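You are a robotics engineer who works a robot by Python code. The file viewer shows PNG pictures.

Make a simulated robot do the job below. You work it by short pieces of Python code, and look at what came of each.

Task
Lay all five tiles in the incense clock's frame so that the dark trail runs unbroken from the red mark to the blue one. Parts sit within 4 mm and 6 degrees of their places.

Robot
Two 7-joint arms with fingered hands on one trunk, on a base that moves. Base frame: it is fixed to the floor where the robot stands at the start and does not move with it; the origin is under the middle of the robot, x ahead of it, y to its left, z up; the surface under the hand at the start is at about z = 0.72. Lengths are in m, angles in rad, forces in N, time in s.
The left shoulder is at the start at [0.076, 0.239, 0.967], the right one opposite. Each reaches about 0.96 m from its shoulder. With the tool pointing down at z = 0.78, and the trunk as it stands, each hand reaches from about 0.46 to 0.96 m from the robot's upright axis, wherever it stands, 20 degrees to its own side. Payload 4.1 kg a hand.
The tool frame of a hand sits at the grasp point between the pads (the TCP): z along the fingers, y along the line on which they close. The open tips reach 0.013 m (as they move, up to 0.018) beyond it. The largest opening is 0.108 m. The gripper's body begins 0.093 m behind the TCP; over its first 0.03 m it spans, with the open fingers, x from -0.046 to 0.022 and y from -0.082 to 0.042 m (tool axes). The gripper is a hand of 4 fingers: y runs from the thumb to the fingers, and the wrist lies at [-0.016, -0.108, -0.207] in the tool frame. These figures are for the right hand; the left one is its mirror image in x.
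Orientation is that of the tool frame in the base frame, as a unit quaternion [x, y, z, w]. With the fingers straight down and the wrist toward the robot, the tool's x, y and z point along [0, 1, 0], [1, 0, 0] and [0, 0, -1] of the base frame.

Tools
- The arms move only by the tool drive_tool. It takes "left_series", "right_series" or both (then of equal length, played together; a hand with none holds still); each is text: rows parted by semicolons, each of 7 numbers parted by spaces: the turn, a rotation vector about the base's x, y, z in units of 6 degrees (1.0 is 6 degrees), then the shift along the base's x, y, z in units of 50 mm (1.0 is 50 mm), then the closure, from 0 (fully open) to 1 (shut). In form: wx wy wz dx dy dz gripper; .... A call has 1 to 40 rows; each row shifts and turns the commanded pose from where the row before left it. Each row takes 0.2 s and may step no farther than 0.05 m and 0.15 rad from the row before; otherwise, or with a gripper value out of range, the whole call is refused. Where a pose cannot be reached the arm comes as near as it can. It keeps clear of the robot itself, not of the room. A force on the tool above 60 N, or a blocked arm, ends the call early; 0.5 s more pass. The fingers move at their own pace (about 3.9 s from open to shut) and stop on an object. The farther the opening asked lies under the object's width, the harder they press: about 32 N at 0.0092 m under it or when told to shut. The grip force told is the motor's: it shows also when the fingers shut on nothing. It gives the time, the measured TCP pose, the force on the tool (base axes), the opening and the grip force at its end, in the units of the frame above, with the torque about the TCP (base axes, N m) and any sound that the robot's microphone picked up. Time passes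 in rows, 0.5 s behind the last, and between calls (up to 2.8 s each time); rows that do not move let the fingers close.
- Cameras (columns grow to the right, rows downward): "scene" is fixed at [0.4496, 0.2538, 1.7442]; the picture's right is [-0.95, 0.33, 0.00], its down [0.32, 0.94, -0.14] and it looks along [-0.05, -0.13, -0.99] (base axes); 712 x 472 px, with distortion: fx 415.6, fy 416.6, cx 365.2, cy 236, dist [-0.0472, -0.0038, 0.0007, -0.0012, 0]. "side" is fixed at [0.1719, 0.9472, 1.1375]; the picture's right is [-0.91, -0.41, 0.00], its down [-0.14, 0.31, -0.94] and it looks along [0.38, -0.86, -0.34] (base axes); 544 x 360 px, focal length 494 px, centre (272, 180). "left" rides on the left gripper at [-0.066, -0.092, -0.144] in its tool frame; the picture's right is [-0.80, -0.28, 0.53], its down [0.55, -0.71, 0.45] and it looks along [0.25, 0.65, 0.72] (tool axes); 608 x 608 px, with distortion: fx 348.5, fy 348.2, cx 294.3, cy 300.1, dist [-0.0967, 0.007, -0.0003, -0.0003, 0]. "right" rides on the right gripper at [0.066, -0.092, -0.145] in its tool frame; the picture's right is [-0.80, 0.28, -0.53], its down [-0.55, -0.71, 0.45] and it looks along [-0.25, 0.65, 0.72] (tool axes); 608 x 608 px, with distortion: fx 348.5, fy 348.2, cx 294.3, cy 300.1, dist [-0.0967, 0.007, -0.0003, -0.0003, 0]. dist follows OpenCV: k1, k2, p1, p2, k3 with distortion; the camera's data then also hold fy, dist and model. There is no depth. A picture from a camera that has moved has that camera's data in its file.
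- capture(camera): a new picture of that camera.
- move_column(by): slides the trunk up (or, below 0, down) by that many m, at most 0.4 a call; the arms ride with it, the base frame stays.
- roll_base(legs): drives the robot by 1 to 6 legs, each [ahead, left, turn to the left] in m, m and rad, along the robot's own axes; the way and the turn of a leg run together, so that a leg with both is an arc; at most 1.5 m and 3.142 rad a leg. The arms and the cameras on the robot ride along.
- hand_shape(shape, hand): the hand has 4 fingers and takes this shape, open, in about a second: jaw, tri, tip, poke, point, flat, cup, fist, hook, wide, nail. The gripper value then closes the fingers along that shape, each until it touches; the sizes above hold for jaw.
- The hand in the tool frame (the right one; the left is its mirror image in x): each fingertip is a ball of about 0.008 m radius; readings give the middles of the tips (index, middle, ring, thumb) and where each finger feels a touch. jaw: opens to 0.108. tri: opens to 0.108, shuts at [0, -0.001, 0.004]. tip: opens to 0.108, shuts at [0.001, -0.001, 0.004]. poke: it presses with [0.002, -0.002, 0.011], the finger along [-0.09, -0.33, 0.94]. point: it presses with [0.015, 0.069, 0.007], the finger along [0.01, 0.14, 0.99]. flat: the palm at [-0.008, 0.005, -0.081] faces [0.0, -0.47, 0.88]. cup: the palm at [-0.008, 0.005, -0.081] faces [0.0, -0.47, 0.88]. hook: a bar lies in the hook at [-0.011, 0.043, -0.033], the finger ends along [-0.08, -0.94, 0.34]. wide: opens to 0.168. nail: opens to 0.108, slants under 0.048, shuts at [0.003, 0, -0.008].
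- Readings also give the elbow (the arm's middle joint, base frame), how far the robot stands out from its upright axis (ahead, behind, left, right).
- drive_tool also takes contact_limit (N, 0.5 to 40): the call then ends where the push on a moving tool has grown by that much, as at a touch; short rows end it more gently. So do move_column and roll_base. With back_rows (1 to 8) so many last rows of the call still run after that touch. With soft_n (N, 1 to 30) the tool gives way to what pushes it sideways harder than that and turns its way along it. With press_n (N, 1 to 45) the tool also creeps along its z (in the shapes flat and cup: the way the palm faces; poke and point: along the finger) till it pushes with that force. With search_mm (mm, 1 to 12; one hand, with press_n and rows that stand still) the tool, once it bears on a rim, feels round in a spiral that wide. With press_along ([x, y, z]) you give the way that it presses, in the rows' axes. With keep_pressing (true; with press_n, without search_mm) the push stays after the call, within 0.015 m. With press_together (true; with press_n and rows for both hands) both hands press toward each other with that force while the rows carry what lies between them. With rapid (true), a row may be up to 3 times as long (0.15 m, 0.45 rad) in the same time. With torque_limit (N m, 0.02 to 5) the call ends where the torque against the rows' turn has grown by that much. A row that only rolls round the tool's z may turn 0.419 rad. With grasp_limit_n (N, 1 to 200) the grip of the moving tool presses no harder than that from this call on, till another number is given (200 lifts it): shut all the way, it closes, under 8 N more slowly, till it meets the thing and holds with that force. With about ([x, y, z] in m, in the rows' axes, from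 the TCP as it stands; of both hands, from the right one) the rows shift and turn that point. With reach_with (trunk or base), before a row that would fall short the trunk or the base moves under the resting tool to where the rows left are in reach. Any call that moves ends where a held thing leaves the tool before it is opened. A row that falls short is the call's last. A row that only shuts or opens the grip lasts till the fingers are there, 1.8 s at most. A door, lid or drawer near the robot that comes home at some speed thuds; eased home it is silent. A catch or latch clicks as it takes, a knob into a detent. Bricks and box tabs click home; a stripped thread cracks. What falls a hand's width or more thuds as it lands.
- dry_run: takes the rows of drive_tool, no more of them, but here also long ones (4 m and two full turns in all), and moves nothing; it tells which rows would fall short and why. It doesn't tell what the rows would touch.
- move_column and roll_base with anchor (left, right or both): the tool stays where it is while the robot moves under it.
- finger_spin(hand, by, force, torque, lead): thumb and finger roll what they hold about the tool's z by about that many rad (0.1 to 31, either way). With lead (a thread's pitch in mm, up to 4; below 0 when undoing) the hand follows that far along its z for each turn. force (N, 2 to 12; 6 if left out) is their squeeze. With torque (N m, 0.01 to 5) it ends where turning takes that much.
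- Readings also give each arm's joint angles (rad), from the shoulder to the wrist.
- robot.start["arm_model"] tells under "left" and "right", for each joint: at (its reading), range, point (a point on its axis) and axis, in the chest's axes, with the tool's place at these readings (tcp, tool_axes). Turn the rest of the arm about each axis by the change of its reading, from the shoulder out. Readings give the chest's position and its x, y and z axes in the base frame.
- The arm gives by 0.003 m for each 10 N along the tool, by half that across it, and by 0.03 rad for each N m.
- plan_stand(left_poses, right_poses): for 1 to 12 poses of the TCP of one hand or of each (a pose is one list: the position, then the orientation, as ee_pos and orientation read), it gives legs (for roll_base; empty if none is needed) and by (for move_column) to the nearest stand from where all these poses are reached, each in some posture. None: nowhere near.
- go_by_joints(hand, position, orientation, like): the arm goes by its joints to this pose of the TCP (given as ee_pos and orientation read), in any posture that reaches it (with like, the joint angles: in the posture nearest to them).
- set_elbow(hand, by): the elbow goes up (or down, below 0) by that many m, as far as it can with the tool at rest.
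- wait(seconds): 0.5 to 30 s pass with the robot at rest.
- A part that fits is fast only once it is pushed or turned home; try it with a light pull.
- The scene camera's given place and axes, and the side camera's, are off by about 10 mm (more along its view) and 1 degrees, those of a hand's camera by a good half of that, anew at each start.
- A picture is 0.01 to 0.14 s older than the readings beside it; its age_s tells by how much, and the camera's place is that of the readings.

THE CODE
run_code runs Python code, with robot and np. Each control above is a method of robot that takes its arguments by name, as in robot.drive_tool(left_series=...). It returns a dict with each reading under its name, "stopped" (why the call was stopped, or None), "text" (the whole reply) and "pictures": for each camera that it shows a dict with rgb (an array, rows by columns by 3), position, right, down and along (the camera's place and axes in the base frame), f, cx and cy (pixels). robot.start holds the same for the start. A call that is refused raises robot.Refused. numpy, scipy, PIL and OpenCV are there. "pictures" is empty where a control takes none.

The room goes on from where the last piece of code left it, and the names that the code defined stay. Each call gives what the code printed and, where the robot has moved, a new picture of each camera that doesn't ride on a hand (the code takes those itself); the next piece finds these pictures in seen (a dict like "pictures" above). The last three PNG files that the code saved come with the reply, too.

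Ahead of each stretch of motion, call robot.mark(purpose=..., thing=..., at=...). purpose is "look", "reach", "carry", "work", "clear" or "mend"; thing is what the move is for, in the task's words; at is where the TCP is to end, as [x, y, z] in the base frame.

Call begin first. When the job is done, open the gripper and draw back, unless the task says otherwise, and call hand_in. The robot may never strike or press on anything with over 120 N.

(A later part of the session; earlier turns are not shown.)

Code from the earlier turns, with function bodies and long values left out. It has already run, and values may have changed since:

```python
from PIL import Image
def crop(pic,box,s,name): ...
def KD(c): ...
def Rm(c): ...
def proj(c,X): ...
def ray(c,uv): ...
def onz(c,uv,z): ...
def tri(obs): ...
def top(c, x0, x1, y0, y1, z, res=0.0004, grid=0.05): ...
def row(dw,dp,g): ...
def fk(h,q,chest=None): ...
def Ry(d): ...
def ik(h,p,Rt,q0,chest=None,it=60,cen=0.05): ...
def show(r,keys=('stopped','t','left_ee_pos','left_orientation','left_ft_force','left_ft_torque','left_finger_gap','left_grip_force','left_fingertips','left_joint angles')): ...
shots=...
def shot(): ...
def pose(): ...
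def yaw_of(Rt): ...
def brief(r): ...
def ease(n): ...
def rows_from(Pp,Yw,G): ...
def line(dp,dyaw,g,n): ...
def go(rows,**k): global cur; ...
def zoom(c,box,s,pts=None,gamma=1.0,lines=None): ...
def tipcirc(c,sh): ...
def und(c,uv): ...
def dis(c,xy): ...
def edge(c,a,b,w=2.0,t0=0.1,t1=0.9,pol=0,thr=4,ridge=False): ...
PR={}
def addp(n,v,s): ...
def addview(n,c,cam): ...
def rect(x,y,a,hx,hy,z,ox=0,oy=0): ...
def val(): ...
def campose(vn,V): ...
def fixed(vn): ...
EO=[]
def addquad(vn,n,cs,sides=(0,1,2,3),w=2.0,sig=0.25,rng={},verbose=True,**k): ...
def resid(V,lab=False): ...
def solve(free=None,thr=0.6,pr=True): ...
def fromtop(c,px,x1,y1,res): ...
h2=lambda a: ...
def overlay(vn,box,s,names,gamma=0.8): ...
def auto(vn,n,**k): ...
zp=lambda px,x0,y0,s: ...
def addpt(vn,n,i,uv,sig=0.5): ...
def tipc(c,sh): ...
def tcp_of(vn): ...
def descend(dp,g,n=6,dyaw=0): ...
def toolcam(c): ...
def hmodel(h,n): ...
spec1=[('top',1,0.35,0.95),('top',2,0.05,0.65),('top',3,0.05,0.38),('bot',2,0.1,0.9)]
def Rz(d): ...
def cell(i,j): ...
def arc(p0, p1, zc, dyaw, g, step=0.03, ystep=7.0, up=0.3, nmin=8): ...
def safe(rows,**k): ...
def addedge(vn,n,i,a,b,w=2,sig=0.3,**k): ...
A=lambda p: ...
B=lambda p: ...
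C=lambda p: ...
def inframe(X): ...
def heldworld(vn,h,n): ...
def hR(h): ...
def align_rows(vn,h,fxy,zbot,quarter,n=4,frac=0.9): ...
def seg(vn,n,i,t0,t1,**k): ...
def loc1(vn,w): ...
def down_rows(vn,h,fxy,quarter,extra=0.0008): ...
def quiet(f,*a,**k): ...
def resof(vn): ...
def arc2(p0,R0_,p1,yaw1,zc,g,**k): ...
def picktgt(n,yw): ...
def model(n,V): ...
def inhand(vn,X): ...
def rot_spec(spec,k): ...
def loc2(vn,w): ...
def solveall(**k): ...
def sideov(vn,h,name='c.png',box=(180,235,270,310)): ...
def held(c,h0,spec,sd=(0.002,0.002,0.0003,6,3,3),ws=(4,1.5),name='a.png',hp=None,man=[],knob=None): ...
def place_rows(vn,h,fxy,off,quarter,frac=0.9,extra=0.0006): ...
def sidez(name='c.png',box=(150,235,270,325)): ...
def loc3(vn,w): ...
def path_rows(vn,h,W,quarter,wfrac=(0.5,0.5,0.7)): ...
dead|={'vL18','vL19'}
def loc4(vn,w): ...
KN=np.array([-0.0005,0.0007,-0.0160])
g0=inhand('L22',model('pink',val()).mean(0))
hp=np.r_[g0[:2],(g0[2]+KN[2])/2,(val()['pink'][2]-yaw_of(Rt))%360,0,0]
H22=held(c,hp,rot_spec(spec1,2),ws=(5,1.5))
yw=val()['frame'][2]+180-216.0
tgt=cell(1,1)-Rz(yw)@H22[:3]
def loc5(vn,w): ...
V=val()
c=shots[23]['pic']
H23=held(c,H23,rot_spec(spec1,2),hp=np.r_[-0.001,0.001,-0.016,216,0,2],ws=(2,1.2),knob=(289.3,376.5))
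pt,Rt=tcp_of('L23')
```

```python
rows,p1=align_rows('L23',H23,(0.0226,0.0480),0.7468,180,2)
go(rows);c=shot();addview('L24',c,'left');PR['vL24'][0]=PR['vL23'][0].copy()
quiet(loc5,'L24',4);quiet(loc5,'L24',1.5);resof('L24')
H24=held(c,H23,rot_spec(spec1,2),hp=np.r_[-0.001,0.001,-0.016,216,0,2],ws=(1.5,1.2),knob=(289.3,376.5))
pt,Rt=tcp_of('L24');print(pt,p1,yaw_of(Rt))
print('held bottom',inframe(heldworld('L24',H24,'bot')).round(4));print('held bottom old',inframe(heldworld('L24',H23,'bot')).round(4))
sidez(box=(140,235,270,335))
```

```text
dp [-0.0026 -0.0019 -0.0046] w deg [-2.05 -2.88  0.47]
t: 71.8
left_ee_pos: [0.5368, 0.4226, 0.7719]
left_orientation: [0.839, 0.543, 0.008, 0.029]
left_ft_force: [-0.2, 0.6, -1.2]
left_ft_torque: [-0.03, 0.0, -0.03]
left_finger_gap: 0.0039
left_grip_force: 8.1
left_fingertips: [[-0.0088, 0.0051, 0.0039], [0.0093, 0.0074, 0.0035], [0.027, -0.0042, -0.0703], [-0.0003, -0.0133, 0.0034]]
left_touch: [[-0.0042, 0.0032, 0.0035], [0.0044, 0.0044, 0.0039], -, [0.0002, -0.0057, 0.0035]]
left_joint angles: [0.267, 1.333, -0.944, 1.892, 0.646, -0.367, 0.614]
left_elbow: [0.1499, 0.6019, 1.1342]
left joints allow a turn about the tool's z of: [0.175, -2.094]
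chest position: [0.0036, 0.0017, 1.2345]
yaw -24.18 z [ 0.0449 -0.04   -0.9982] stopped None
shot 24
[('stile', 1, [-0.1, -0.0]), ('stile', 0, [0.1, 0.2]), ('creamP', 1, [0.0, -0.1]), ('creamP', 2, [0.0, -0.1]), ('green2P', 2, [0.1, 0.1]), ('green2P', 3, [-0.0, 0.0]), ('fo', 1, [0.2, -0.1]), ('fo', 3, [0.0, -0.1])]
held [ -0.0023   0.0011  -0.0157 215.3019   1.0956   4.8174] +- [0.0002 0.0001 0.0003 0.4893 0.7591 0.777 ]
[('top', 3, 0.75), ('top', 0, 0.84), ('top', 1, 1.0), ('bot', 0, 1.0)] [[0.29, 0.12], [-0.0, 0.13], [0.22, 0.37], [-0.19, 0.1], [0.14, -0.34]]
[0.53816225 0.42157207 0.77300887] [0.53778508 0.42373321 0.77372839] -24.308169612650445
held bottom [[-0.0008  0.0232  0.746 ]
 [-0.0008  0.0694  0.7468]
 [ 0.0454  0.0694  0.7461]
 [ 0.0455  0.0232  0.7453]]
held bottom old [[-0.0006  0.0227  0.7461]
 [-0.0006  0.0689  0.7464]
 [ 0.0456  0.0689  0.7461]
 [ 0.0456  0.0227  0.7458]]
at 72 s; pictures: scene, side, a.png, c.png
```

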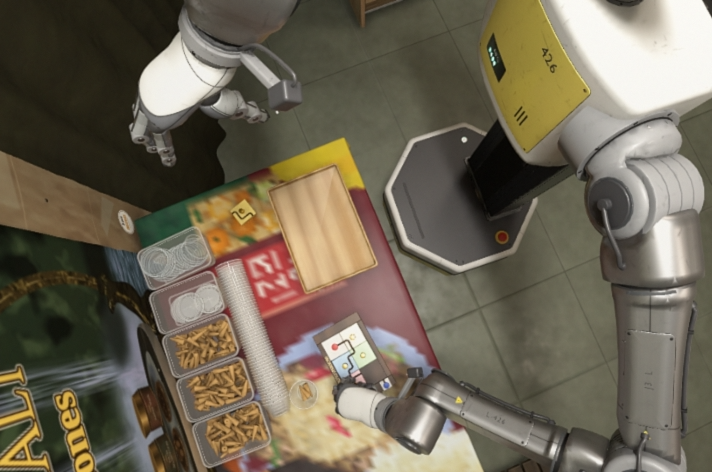

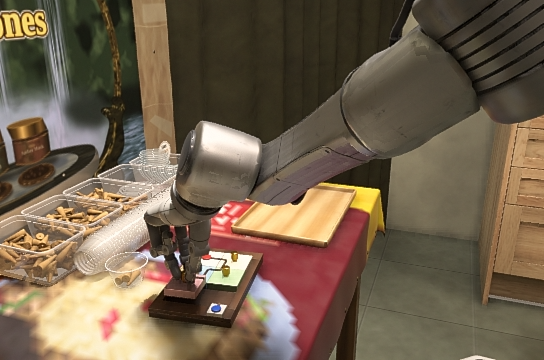

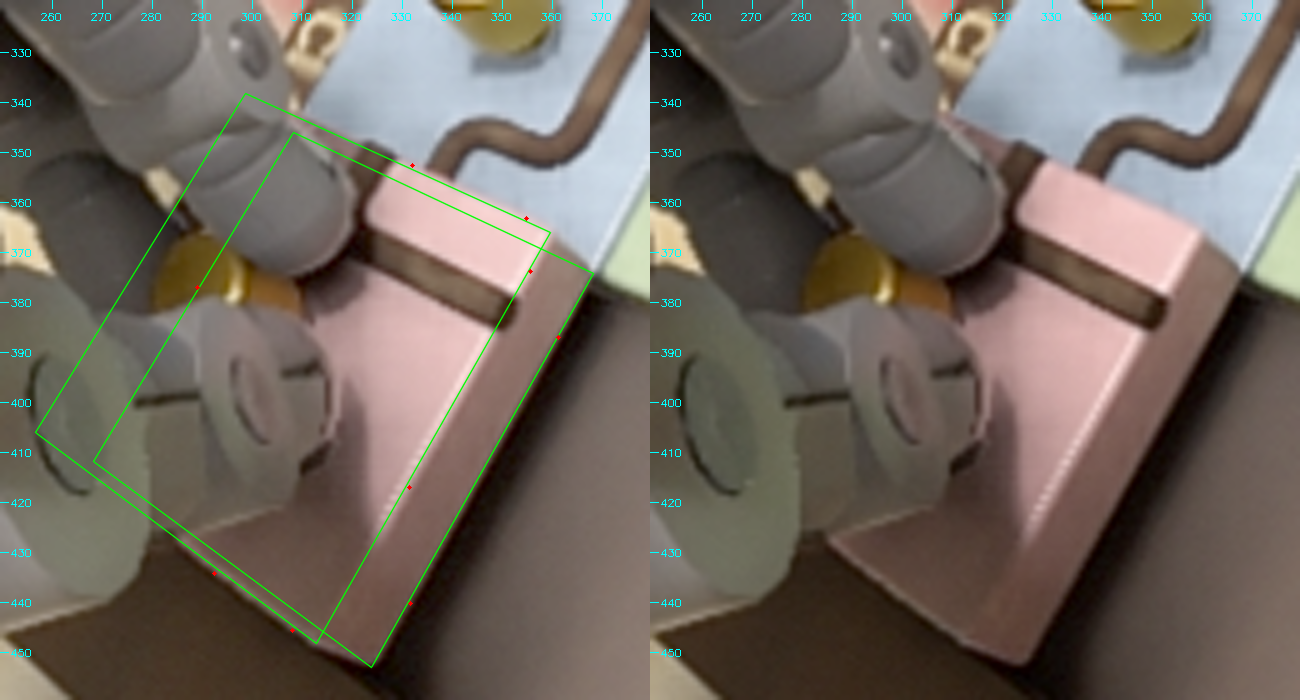

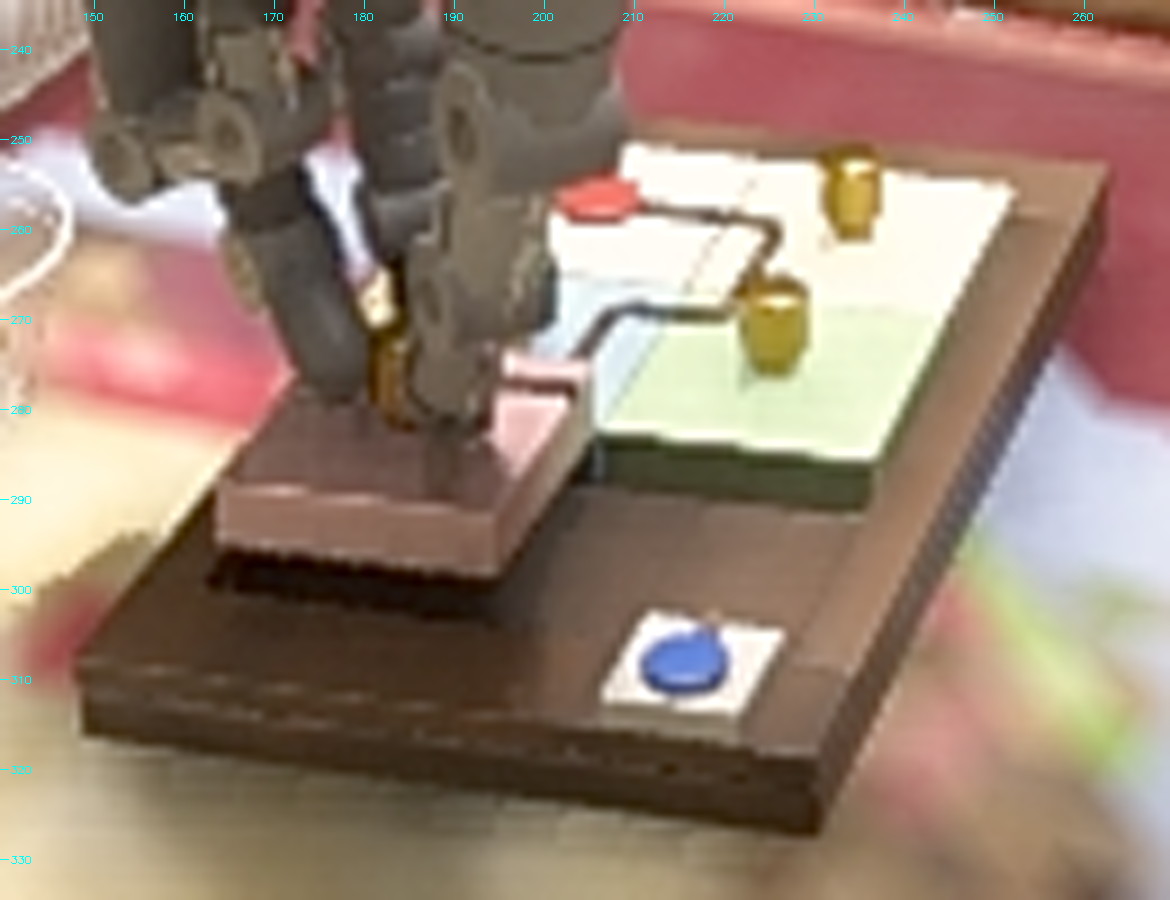

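```python
go(path_rows('L24',H24,[(0.0226,0.0481,0.0122),(0.0226,0.0481,0.0102),(0.0226,0.0481,0.008)],180,wfrac=(0,0,0)),contact_limit=3)
c=shot();addview('L25',c,'left');PR['vL25'][0]=PR['vL24'][0].copy()
quiet(loc5,'L25',4);quiet(loc5,'L25',1.5);resof('L25')
H25=held(c,H24,rot_spec(spec1,2),hp=np.r_[-0.001,0.001,-0.016,216,0,2],ws=(2.5,1.2),knob=(289.3,376.5))
pt,Rt=tcp_of('L25');print(pt,yaw_of(Rt))
print('held bottom',inframe(heldworld('L25',H25,'bot')).round(4));print('held bottom old',inframe(heldworld('L25',H24,'bot')).round(4))
sidez(box=(140,235,270,335))
```

```text
total [-0.0001  0.0018 -0.0042] [-0. -0. -0.]
t: 72.9
left_ee_pos: [0.5364, 0.4245, 0.7687]
left_orientation: [0.839, 0.543, 0.008, 0.029]
left_ft_force: [0.2, -0.2, -1.3]
left_ft_torque: [0.0, -0.02, -0.01]
left_finger_gap: 0.0044
left_grip_force: 7.7
left_fingertips: [[-0.0088, 0.0051, 0.0039], [0.0093, 0.0074, 0.0035], [0.027, -0.0042, -0.0703], [-0.0003, -0.0133, 0.0034]]
left_touch: [[-0.0039, 0.0028, 0.0033], [0.0054, 0.0047, 0.0041], -, [0.0009, -0.0059, 0.0035]]
left_joint angles: [0.267, 1.332, -0.948, 1.881, 0.649, -0.358, 0.607]
left_elbow: [0.148, 0.6042, 1.1323]
left joints allow a turn about the tool's z of: [0.175, -2.094]
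chest position: [0.0036, 0.0017, 1.2345]
yaw -24.18 z [ 0.0449 -0.04   -0.9982] stopped None
shot 25
[('stile', 1, [-0.1, -0.1]), ('stile', 0, [0.0, 0.2]), ('creamP', 1, [0.0, 0.0]), ('creamP', 2, [-0.1, -0.0]), ('green2P', 2, [0.1, 0.1]), ('green2P', 3, [0.1, 0.1]), ('fo', 1, [0.2, 0.1]), ('fo', 3, [-0.0, -0.2])]
held [ -0.0022   0.0011  -0.0158 215.088    1.0101   4.7945] +- [0.0002 0.0001 0.0003 0.4908 0.7615 0.778 ]
[('top', 3, 0.75), ('top', 0, 0.86), ('top', 1, 1.0), ('bot', 0, 1.0)] [[0.33, -0.06], [-0.03, 0.08], [0.11, 0.35], [-0.18, 0.17], [0.14, -0.37]]
[0.53793961 0.42381918 0.7693568 ] -24.32903368853788
held bottom [[-0.0007  0.0254  0.7424]
 [-0.0005  0.0717  0.7431]
 [ 0.0457  0.0715  0.7422]
 [ 0.0456  0.0253  0.7416]]
held bottom old [[-0.0006  0.0254  0.7425]
 [-0.0006  0.0716  0.7432]
 [ 0.0456  0.0716  0.7423]
 [ 0.0456  0.0254  0.7416]]
at 73 s; pictures: scene, side, a.png, c.png
```

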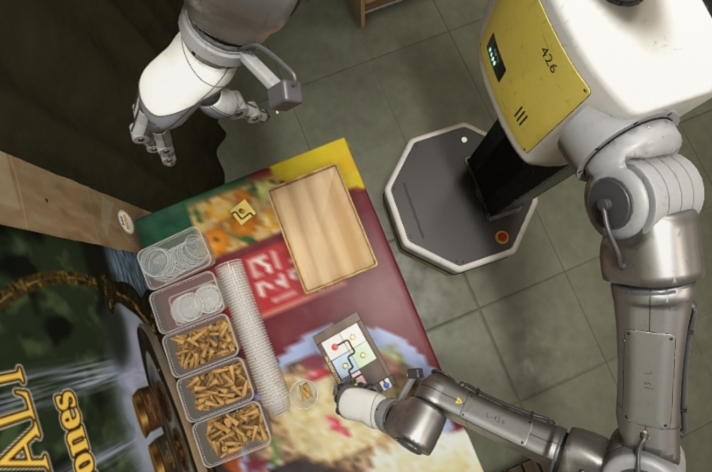

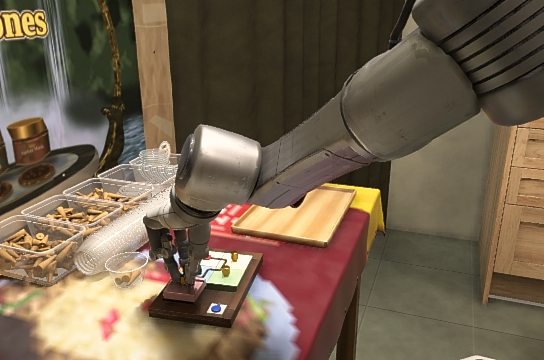

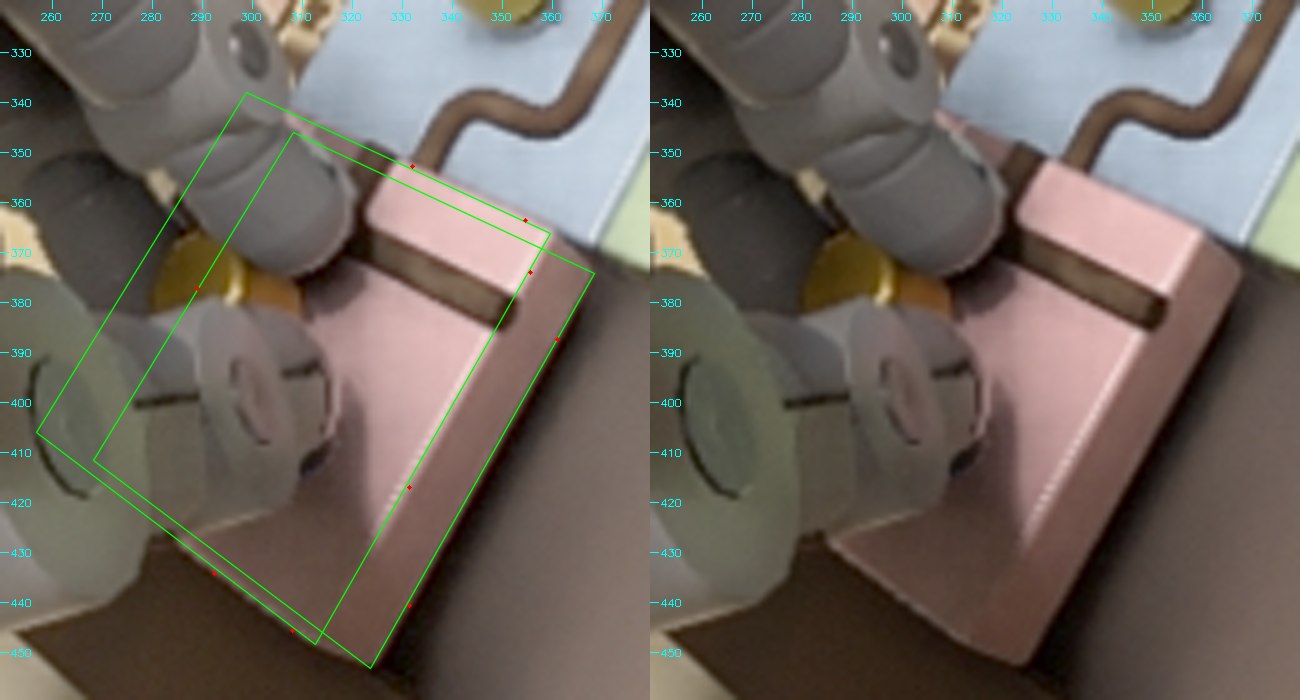

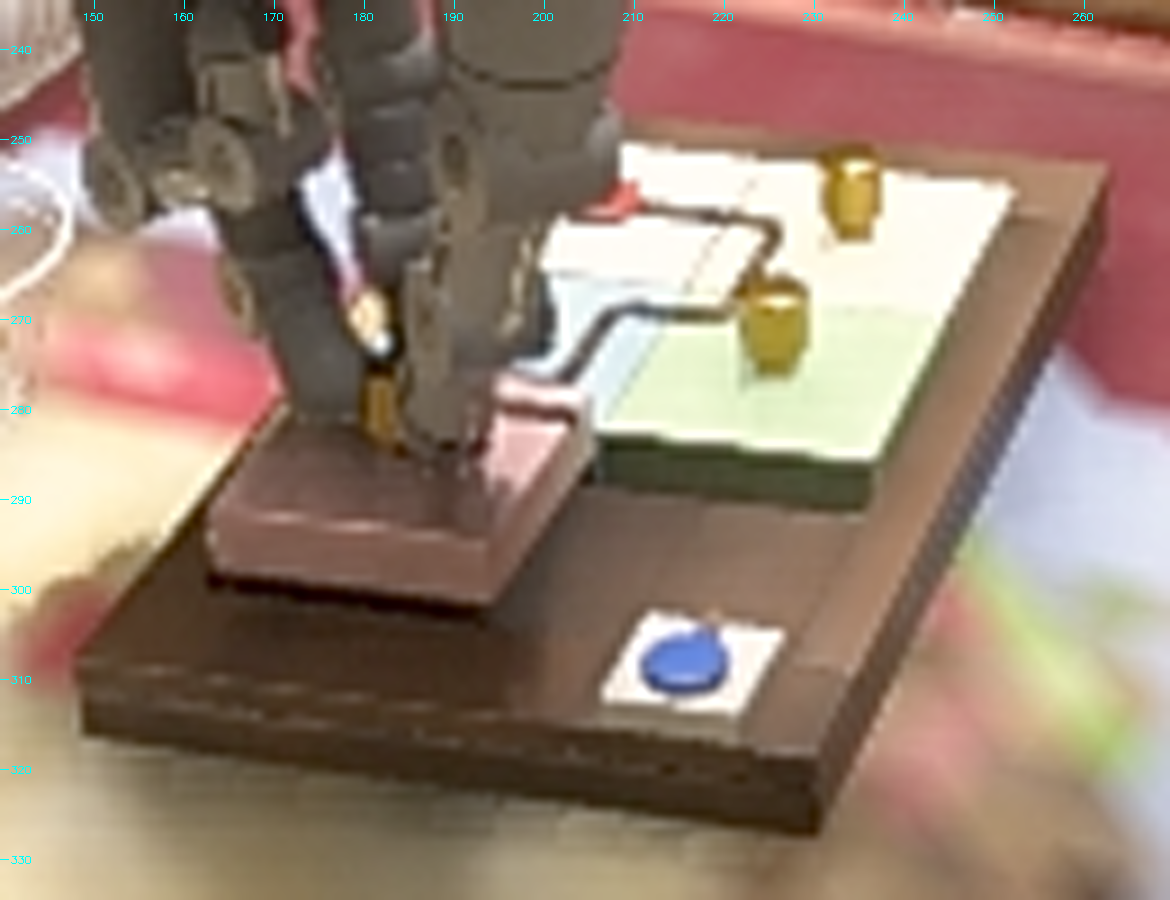

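```python
go(path_rows('L25',H25,[(0.0226,0.0473,0.007),(0.0226,0.0473,0.005),(0.0228,0.0473,0.0028),(0.0245,0.0477,0.0015),(0.0245,0.0477,-0.0001)],180,wfrac=(0,0,0)),contact_limit=4)
c=shot();addview('L26',c,'left');PR['vL26'][0]=PR['vL25'][0].copy()
quiet(loc5,'L26',4);quiet(loc5,'L26',1.5);resof('L26')
pt,Rt=tcp_of('L26');print(pt,yaw_of(Rt))
print('held bottom if unchanged',inframe(heldworld('L26',H25,'bot')).round(4))
addp('pinkP',[*cell(1,1)[:2],11],np.array([0.003,0.003,3]))
Image.fromarray(np.hstack([overlay('L26',(250,280,410,480),4,['fi','pinkP','blueP','pinkP.bot','pinkP.knob'],0.6),zoom(c,(250,280,410,480),4,gamma=0.6)])).save('a.png')
sidez(box=(140,235,270,335))
```

```text
total [ 0.0021 -0.0004 -0.0086] [-0. -0.  0.]
t: 74.4
left_ee_pos: [0.5385, 0.4244, 0.7599]
left_orientation: [0.839, 0.543, 0.008, 0.029]
left_ft_force: [0.0, 0.3, -0.2]
left_ft_torque: [-0.02, 0.01, -0.02]
left_finger_gap: 0.0035
left_grip_force: 8.0
left_fingertips: [[-0.0088, 0.0051, 0.0039], [0.0093, 0.0074, 0.0035], [0.027, -0.0042, -0.0703], [-0.0003, -0.0133, 0.0034]]
left_touch: [[-0.0031, 0.0032, 0.0045], [0.0049, 0.0031, 0.0043], -, [0.001, -0.0058, 0.0028]]
left_joint angles: [0.271, 1.311, -0.955, 1.859, 0.649, -0.353, 0.597]
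left_elbow: [0.1541, 0.5985, 1.1276]
left joints allow a turn about the tool's z of: [0.175, -2.094]
chest position: [0.0035, 0.0017, 1.2345]
yaw -24.18 z [ 0.0449 -0.04   -0.9982] stopped None
shot 26
[('stile', 1, [-0.1, -0.1]), ('stile', 0, [0.0, 0.1]), ('creamP', 1, [0.0, 0.1]), ('creamP', 2, [-0.1, -0.1]), ('green2P', 2, [0.1, 0.2]), ('green2P', 3, [0.2, 0.2]), ('fo', 1, [0.2, 0.2]), ('fo', 3, [-0.0, -0.3])]
[0.54022343 0.42338414 0.76093859] -24.318245710419838
held bottom if unchanged [[0.0015 0.0246 0.734 ]
 [0.0017 0.0708 0.7347]
 [0.0479 0.0706 0.7338]
 [0.0477 0.0244 0.7331]]
at 74 s; pictures: scene, side, a.png, c.png
```

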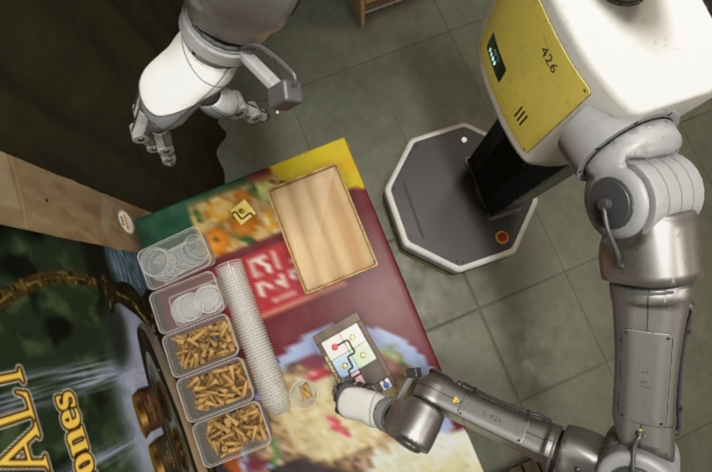

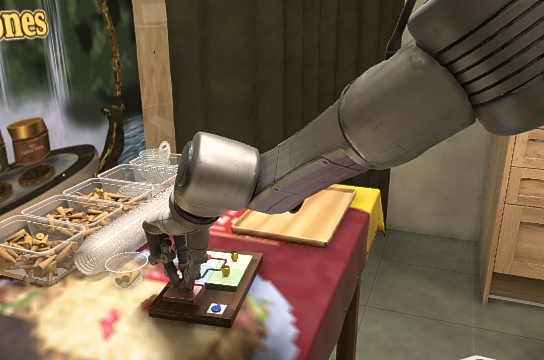

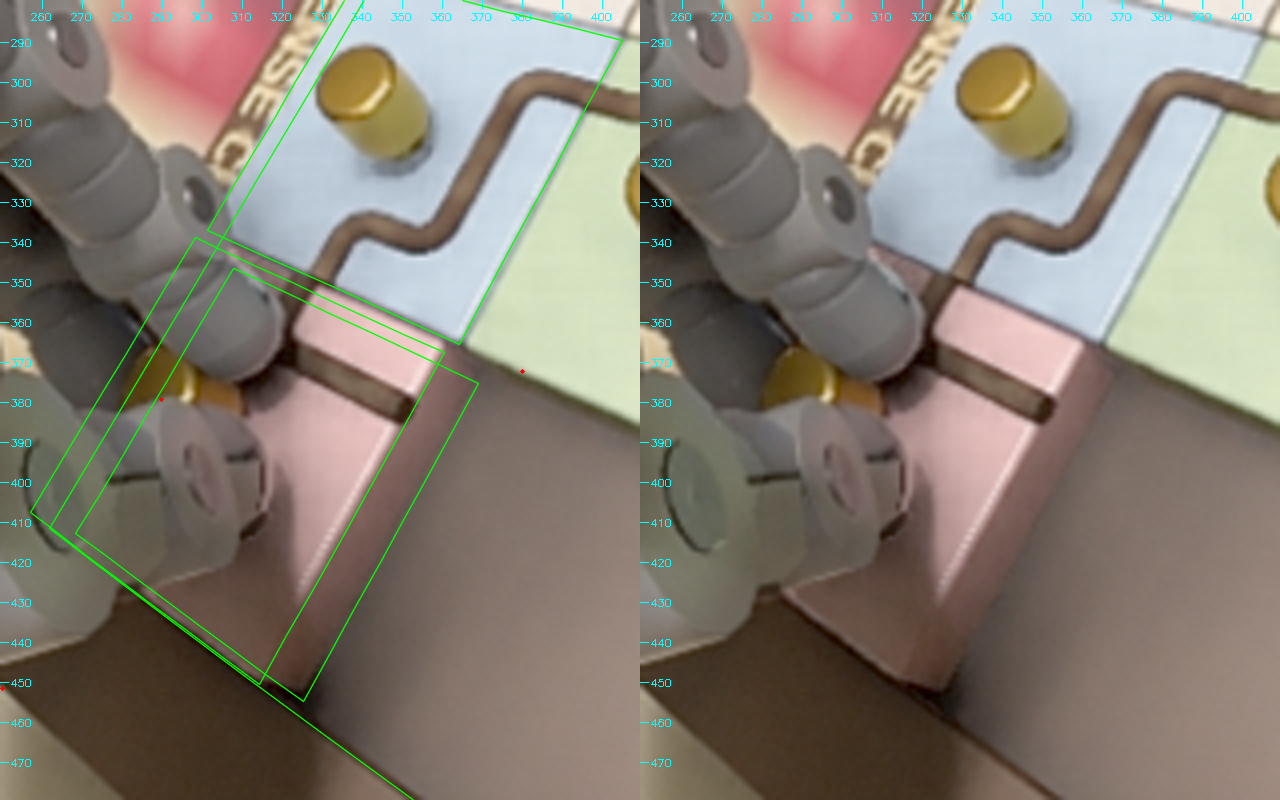

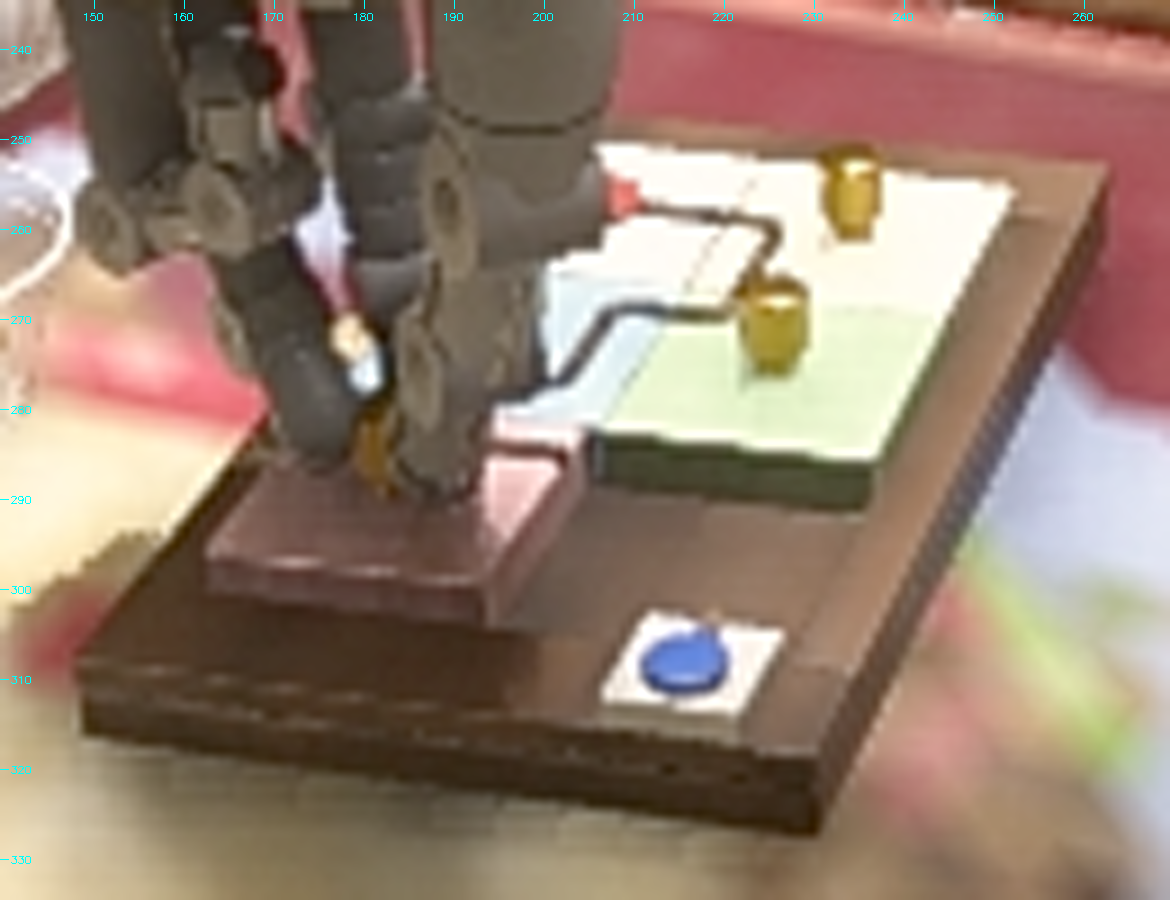

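```python
pt,Rt=tcp_of('L26')
robot.mark(purpose='clear',thing='pink tile',at=pt.tolist())
go('0 0 0 0 0 0 0.76')
c=shot();addview('L27',c,'left');PR['vL27'][0]=PR['vL26'][0].copy()
Image.fromarray(overlay('L27',(220,250,420,470),5,['fi','pinkP','blueP','pinkP.knob'],0.6)).save('a.png')
yw=val()['yellow'][2]-31;tgt=picktgt('yellow',yw)
robot.mark(purpose='reach',thing='yellow tile',at=tgt.tolist())
safe(arc2(pt,Rt,tgt+[0,0,0.025],yw,0.815,0.70,up=0.4,step=0.04))
c=shot();addview('L28',c,'left')
Image.fromarray(overlay('L28',(150,150,608,608),2.4,['yellow','yellow.knob'],0.7)).save('b.png')
sidez(box=(140,235,270,335))
```

```text
t: 75.8
left_ee_pos: [0.5383, 0.4247, 0.7596]
left_orientation: [0.839, 0.543, 0.008, 0.029]
left_ft_force: [0.9, 0.9, -0.2]
left_mean force: [-0.17, -0.32, -0.07]
left_ft_torque: [-0.01, -0.03, 0.01]
left_finger_gap: 0.0271
left_grip_force: 0.1
left_fingertips: [[-0.0107, 0.0211, 0.0045], [0.0088, 0.0209, 0.0043], [0.0269, -0.0087, -0.0612], [0.0013, -0.0223, 0.0024]]
left_joint angles: [0.269, 1.311, -0.955, 1.857, 0.648, -0.351, 0.597]
left_elbow: [0.152, 0.5986, 1.1228]
left joints allow a turn about the tool's z of: [0.175, -2.094]
chest position: [0.0035, 0.0016, 1.2345]
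yaw -24.18 z [ 0.0449 -0.04   -0.9982] stopped None
shot 27
rows 19
t: 80.5
left_ee_pos: [0.6739, -0.0499, 0.7731]
left_orientation: [0.764, 0.645, 0.003, 0.001]
left_ft_force: [-0.3, -0.5, -0.4]
left_ft_torque: [-0.01, -0.02, -0.03]
left_finger_gap: 0.0321
left_grip_force: 0.1
left_fingertips: [[-0.0099, 0.0237, 0.0042], [0.0087, 0.024, 0.0041], [0.0272, -0.0076, -0.0598], [0.002, -0.0251, 0.0026]]
left_joint angles: [0.81, 0.237, -1.134, 1.4, 0.234, -1.208, 1.148]
left_elbow: [0.3716, 0.2607, 0.9839]
left joints allow a turn about the tool's z of: [1.745, -1.396]
chest position: [0.0042, -0.0, 1.2354]
yaw -9.66 z [ 0.0059  0.0023 -1.    ] stopped None
shot 28
at 81 s; pictures: scene, side, a.png, b.png, c.png
```

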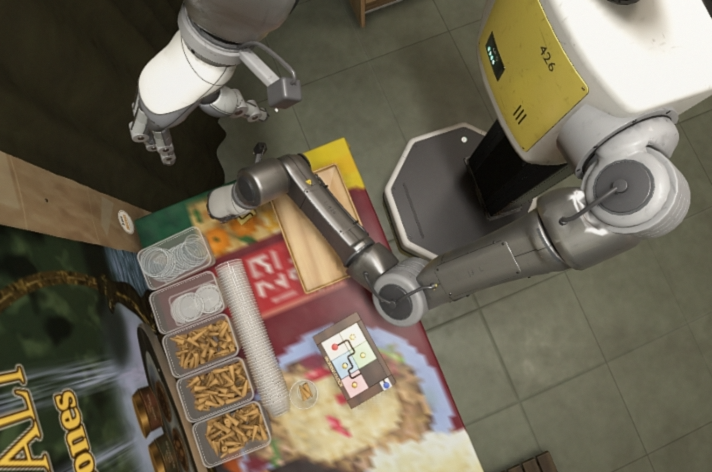

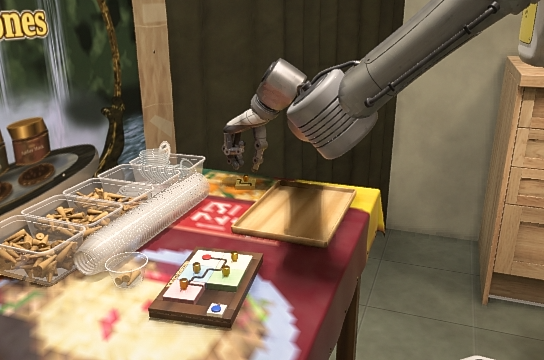

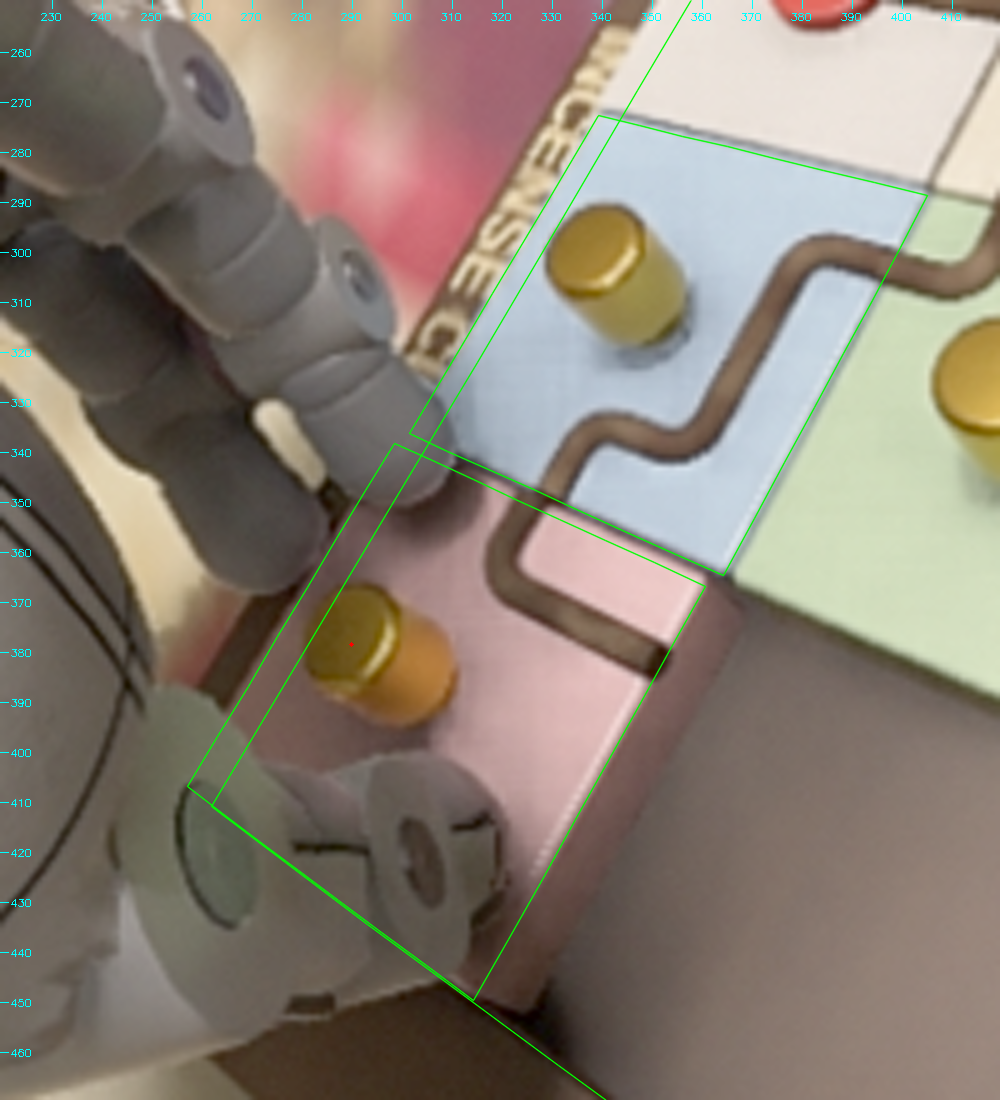

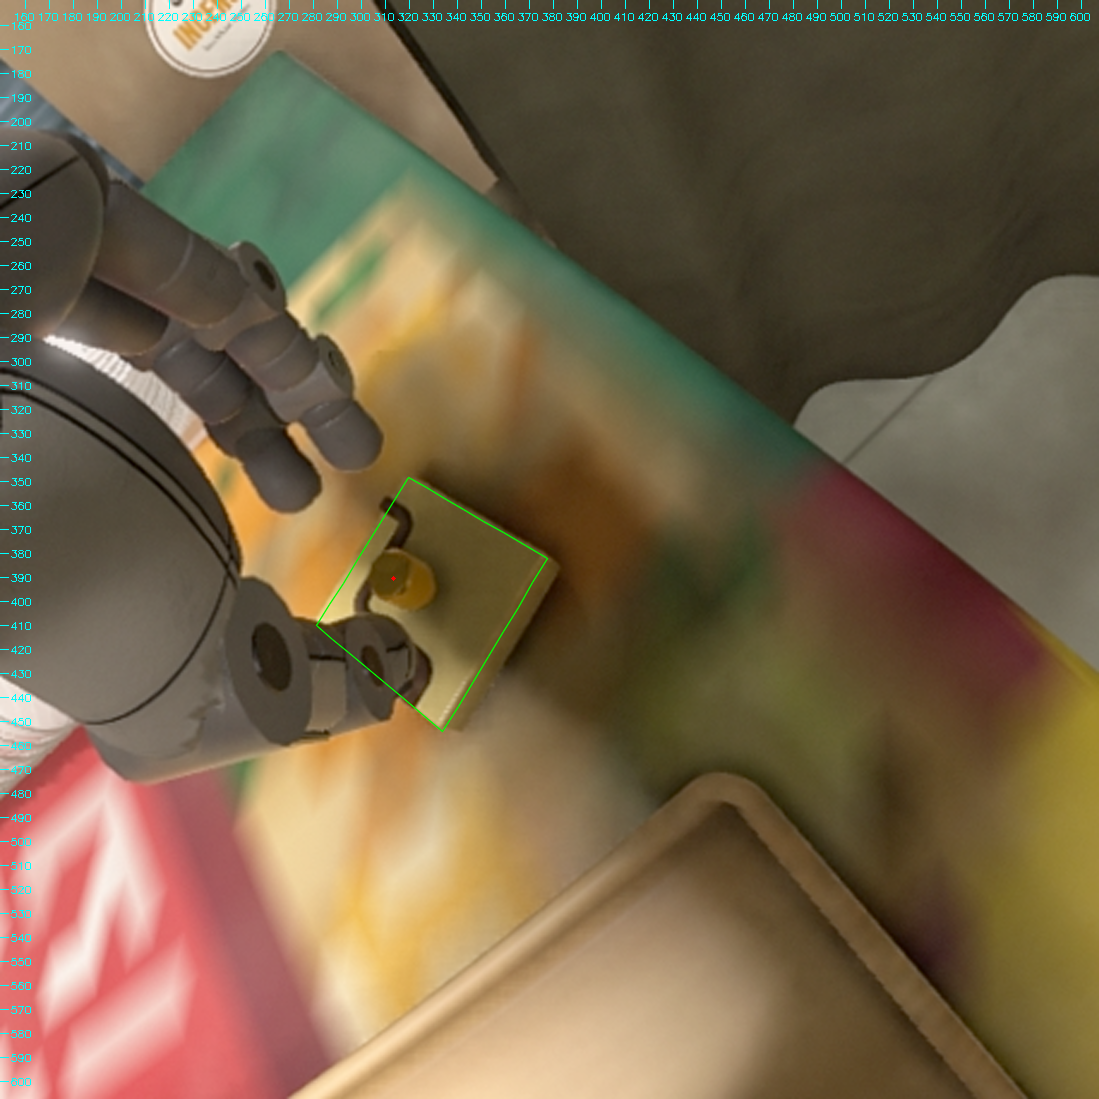

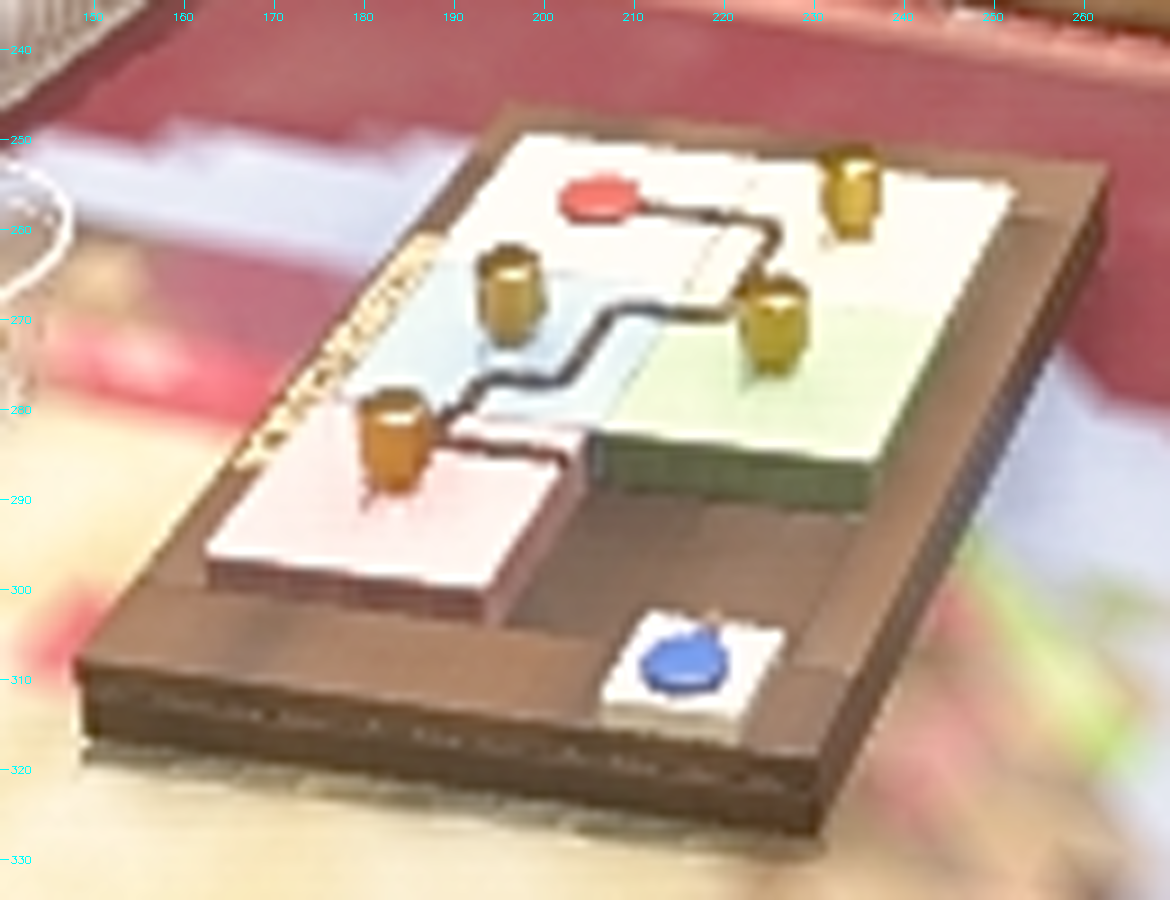

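```python
EO[:]=[e for e in EO if e[0] not in('L24','L25','L26')];dead|={'vL24','vL25','vL26','vL22'}
quiet(loc5,'L27',2);addpt('L27','pinkP.knob',0,zp((350,636),220,250,5),0.5);addpt('L27','blueP.knob',0,zp((594,250),220,250,5),0.5)
quiet(seg,'L27','pinkP',2,0.03,0.7,w=1.5);quiet(seg,'L27','pinkP.bot',2,0.05,0.8,w=1.5,thr=2)
for w in (3,1.5):
    quiet(auto,'L28','yellow',w=w,sides=(0,1),rng={0:(0.1,0.9),1:(0.1,0.95)},thr=2.5);quiet(seg,'L28','yellow.bot',2,0.05,0.6,w=w,thr=2)
    addpt('L28','yellow.knob',0,zp((393,575),150,150,2.4),0.7)
    quiet(solve,['vL28'])
solveall(thr=1.0,pr=False);resof('L27');resof('L28')
print(inframe(model('pinkP',val())).round(4))
KN=np.array([-0.0005,0.0007,-0.0159])
pt,Rt=tcp_of('L28');tgt=picktgt('yellow',yaw_of(Rt));print(tgt-pt)
assert np.abs((tgt-pt)[:2]).max()<0.003
go(descend(tgt-pt,0.73,4)+'; 0 0 0 0 0 0 0.73; 0 0 0 0 0 0 1; 0 0 0 0 0 0 1',grasp_limit_n=8)
c=shot();addview('L29',c,'left');PR['vL29'][0]=PR['vL28'][0].copy()
pt,Rt=tcp_of('L29');g0=inhand('L29',model('yellow',val()).mean(0));print(pt,tgt,g0)
hp=np.r_[g0[:2],(g0[2]+KN[2])/2,(val()['yellow'][2]-yaw_of(Rt))%360,0,0]
H29=held(c,hp,spec1,ws=(5,1.5))
```

```text
cost 151.8153027922289 699
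  res ('L5', 'fo', 1) [1.71 0.05]
  res ('L5', 'fi', 0) [ 0.18 -1.86]
  res ('D', 'green.bot', 'p0') [-0.02 -1.  ]
  res ('tip', '', 0) [ 0.88 -1.38]
  res ('tip', '', 0) [-1.73 -0.15]
[('stile', 1, [-0.1, -0.2]), ('stile', 0, [-0.0, 0.1]), ('creamP', 1, [-0.0, 0.0]), ('creamP', 2, [-0.1, -0.1]), ('green2P', 2, [0.0, 0.1]), ('green2P', 3, [0.2, 0.1]), ('fo', 1, [0.2, 0.1]), ('fo', 3, [-0.1, -0.0]), ('pinkP', 2, [-0.2, 0.0]), ('pinkP.bot', 2, [0.2, -0.0]), ('pinkP.knob', 'p0', [-0.2, -0.1]), ('blueP.knob', 'p0', [0.1, -0.4])]
[('yellow', 0, [-0.1, 0.1]), ('yellow', 1, [0.1, -0.1]), ('yellow.bot', 2, [-0.0, -0.1]), ('yellow.knob', 'p0', [0.7, 0.7])]
[[0.0479 0.0704 0.745 ]
 [0.0476 0.0241 0.745 ]
 [0.0013 0.0244 0.745 ]
 [0.0016 0.0707 0.745 ]]
[ 0.00120363  0.00059378 -0.02600734]
t: 83.5
left_ee_pos: [0.6761, -0.049, 0.7463]
left_orientation: [0.764, 0.645, 0.003, 0.001]
left_ft_force: [-0.4, -0.2, -0.7]
left_mean force: [0.03, -0.01, 0.2]
left_ft_torque: [-0.02, -0.01, 0.0]
left_finger_gap: 0.0041
left_grip_force: 6.0
left_fingertips: [[-0.009, 0.0052, 0.0043], [0.0098, 0.0088, 0.0043], [0.0274, -0.0072, -0.0658], [-0.0008, -0.0115, 0.0025]]
left_touch: [[-0.004, 0.0027, 0.0039], [0.0054, 0.0051, 0.0029], -, [-0.0001, -0.0049, 0.003]]
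left_joint angles: [0.791, 0.215, -1.148, 1.325, 0.208, -1.141, 1.152]
left_elbow: [0.3631, 0.2567, 0.9809]
left joints allow a turn about the tool's z of: [1.745, -1.222]
chest position: [0.0042, -0.0001, 1.2354]
yaw -9.66 z [ 0.0059  0.0023 -1.    ] stopped None
shot 29
[ 0.6747313  -0.05107038  0.74742235] [ 0.6759913  -0.05071867  0.74917078] [ 0.00062855  0.00115862 -0.01416269]
held [ 0.0001  0.0008 -0.0146 36.3184 -4.2268  4.5   ] +- [0.0002 0.0001 0.0003 0.4619 0.8182 0.8402]
[('top', 1, 1.0), ('top', 2, 0.84), ('top', 3, 0.62), ('bot', 2, 1.0)] [[0.42, 0.41], [-0.06, 0.11], [-0.06, 0.81], [-0.02, 0.01]]
at 84 s; pictures: scene, side, a.png
```

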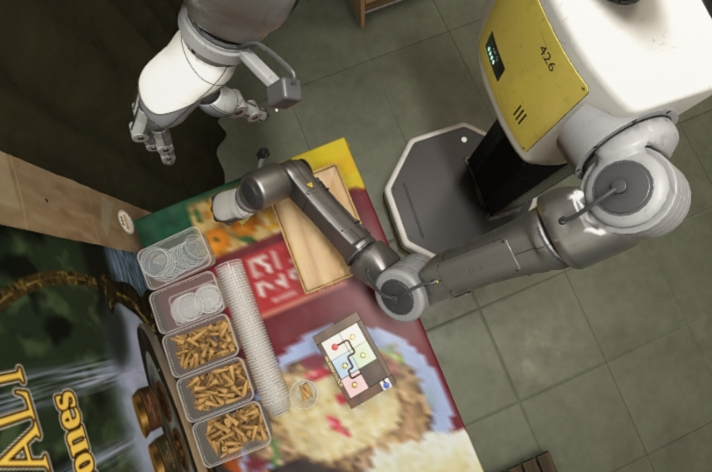

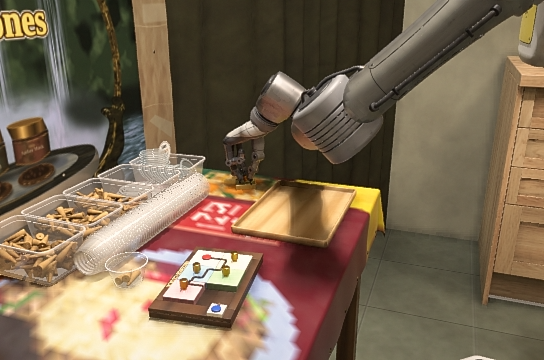

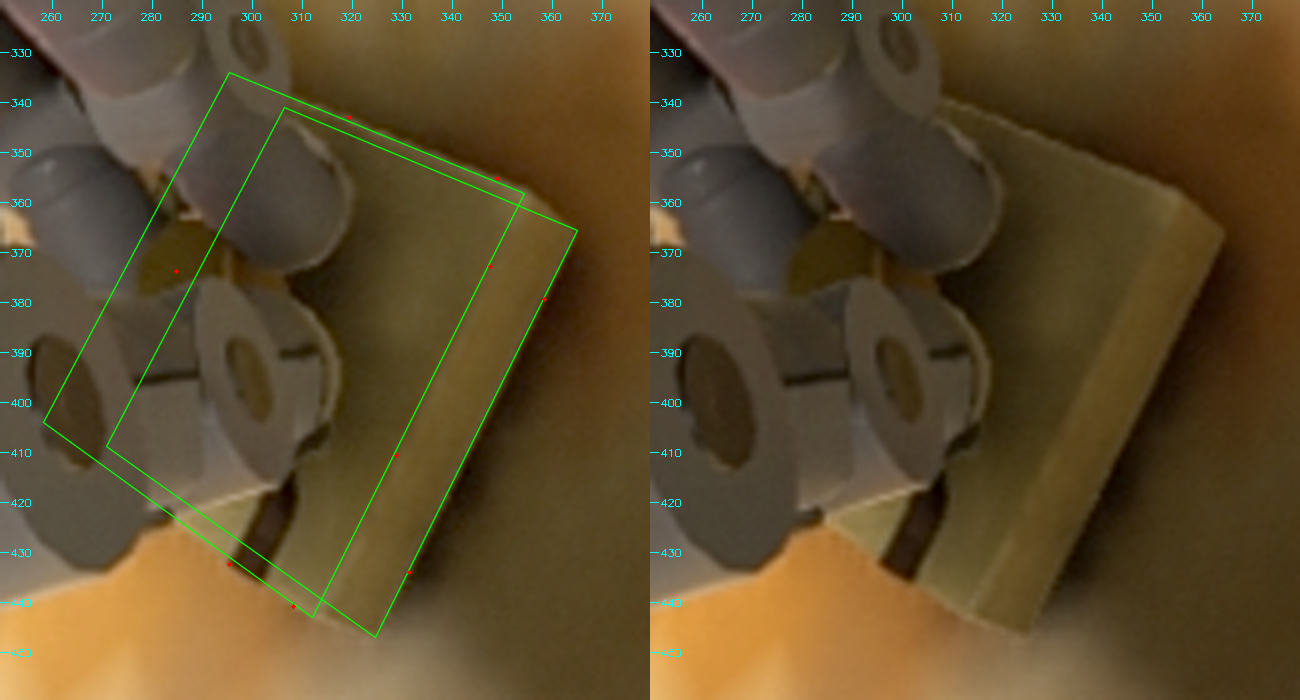

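```python
pt,Rt=tcp_of('L29');yw=val()['frame'][2]-37.0
tgt=cell(-1,1)-Rz(yw)@np.r_[-0.0005,0.001,-0.015];print(tgt,yw)
robot.mark(purpose='carry',thing='yellow tile',at=tgt.tolist())
safe(arc2(pt,Rt,tgt+[0,0.0,0.018],yw,0.815,1,step=0.038))
c=shot();addview('L30',c,'left')
spec5=[('top',1,0.35,0.95),('top',2,0.05,0.65),('top',3,0.03,0.5),('bot',2,0.1,0.9)]
H30=held(c,H29,spec5,hp=np.r_[0,0.001,-0.0147,37,0,2],ws=(4,1.5))
Image.fromarray(overlay('L30',(150,150,608,608),2.5,['fo','fi','stile','creamP','green2P','blueP','pinkP'],0.6)).save('b.png')
sidez(box=(140,235,270,335))
```

```text
[0.4911876  0.41478138 0.76002443] -25.983145649461555
rows 21
t: 89.0
left_ee_pos: [0.4932, 0.4171, 0.7789]
left_orientation: [0.848, 0.531, -0.002, 0.0]
left_ft_force: [-0.5, 0.2, -0.9]
left_ft_torque: [-0.01, -0.01, -0.01]
left_finger_gap: 0.0023
left_grip_force: 8.3
left_fingertips: [[-0.0107, 0.0067, 0.0053], [0.0097, 0.0085, 0.0035], [0.0269, -0.0039, -0.0707], [-0.0008, -0.0115, 0.0025]]
left_touch: [[-0.0052, 0.0029, 0.0046], [0.0054, 0.0053, 0.0042], -, [0.0, -0.0044, 0.0027]]
left_joint angles: [0.202, 1.4, -0.934, 2.011, 0.599, -0.422, 0.649]
left_elbow: [0.1309, 0.6093, 1.1523]
left joints allow a turn about the tool's z of: [0.175, -1.92]
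chest position: [0.0052, 0.0024, 1.2353]
yaw -25.89 z [-0.0034 -0.0021 -1.    ] stopped None
shot 30
held [-0.0006  0.001  -0.0145 35.9399 -0.3381  3.4671] +- [0.0002 0.0001 0.0003 0.42   0.7913 0.8636]
[('top', 1, 0.95), ('top', 2, 1.0), ('top', 3, 0.81), ('bot', 2, 1.0)] [[0.29, 0.09], [0.1, -0.11], [-0.01, 0.37], [-0.06, 0.07]]
at 89 s; pictures: scene, side, a.png, b.png, c.png
```

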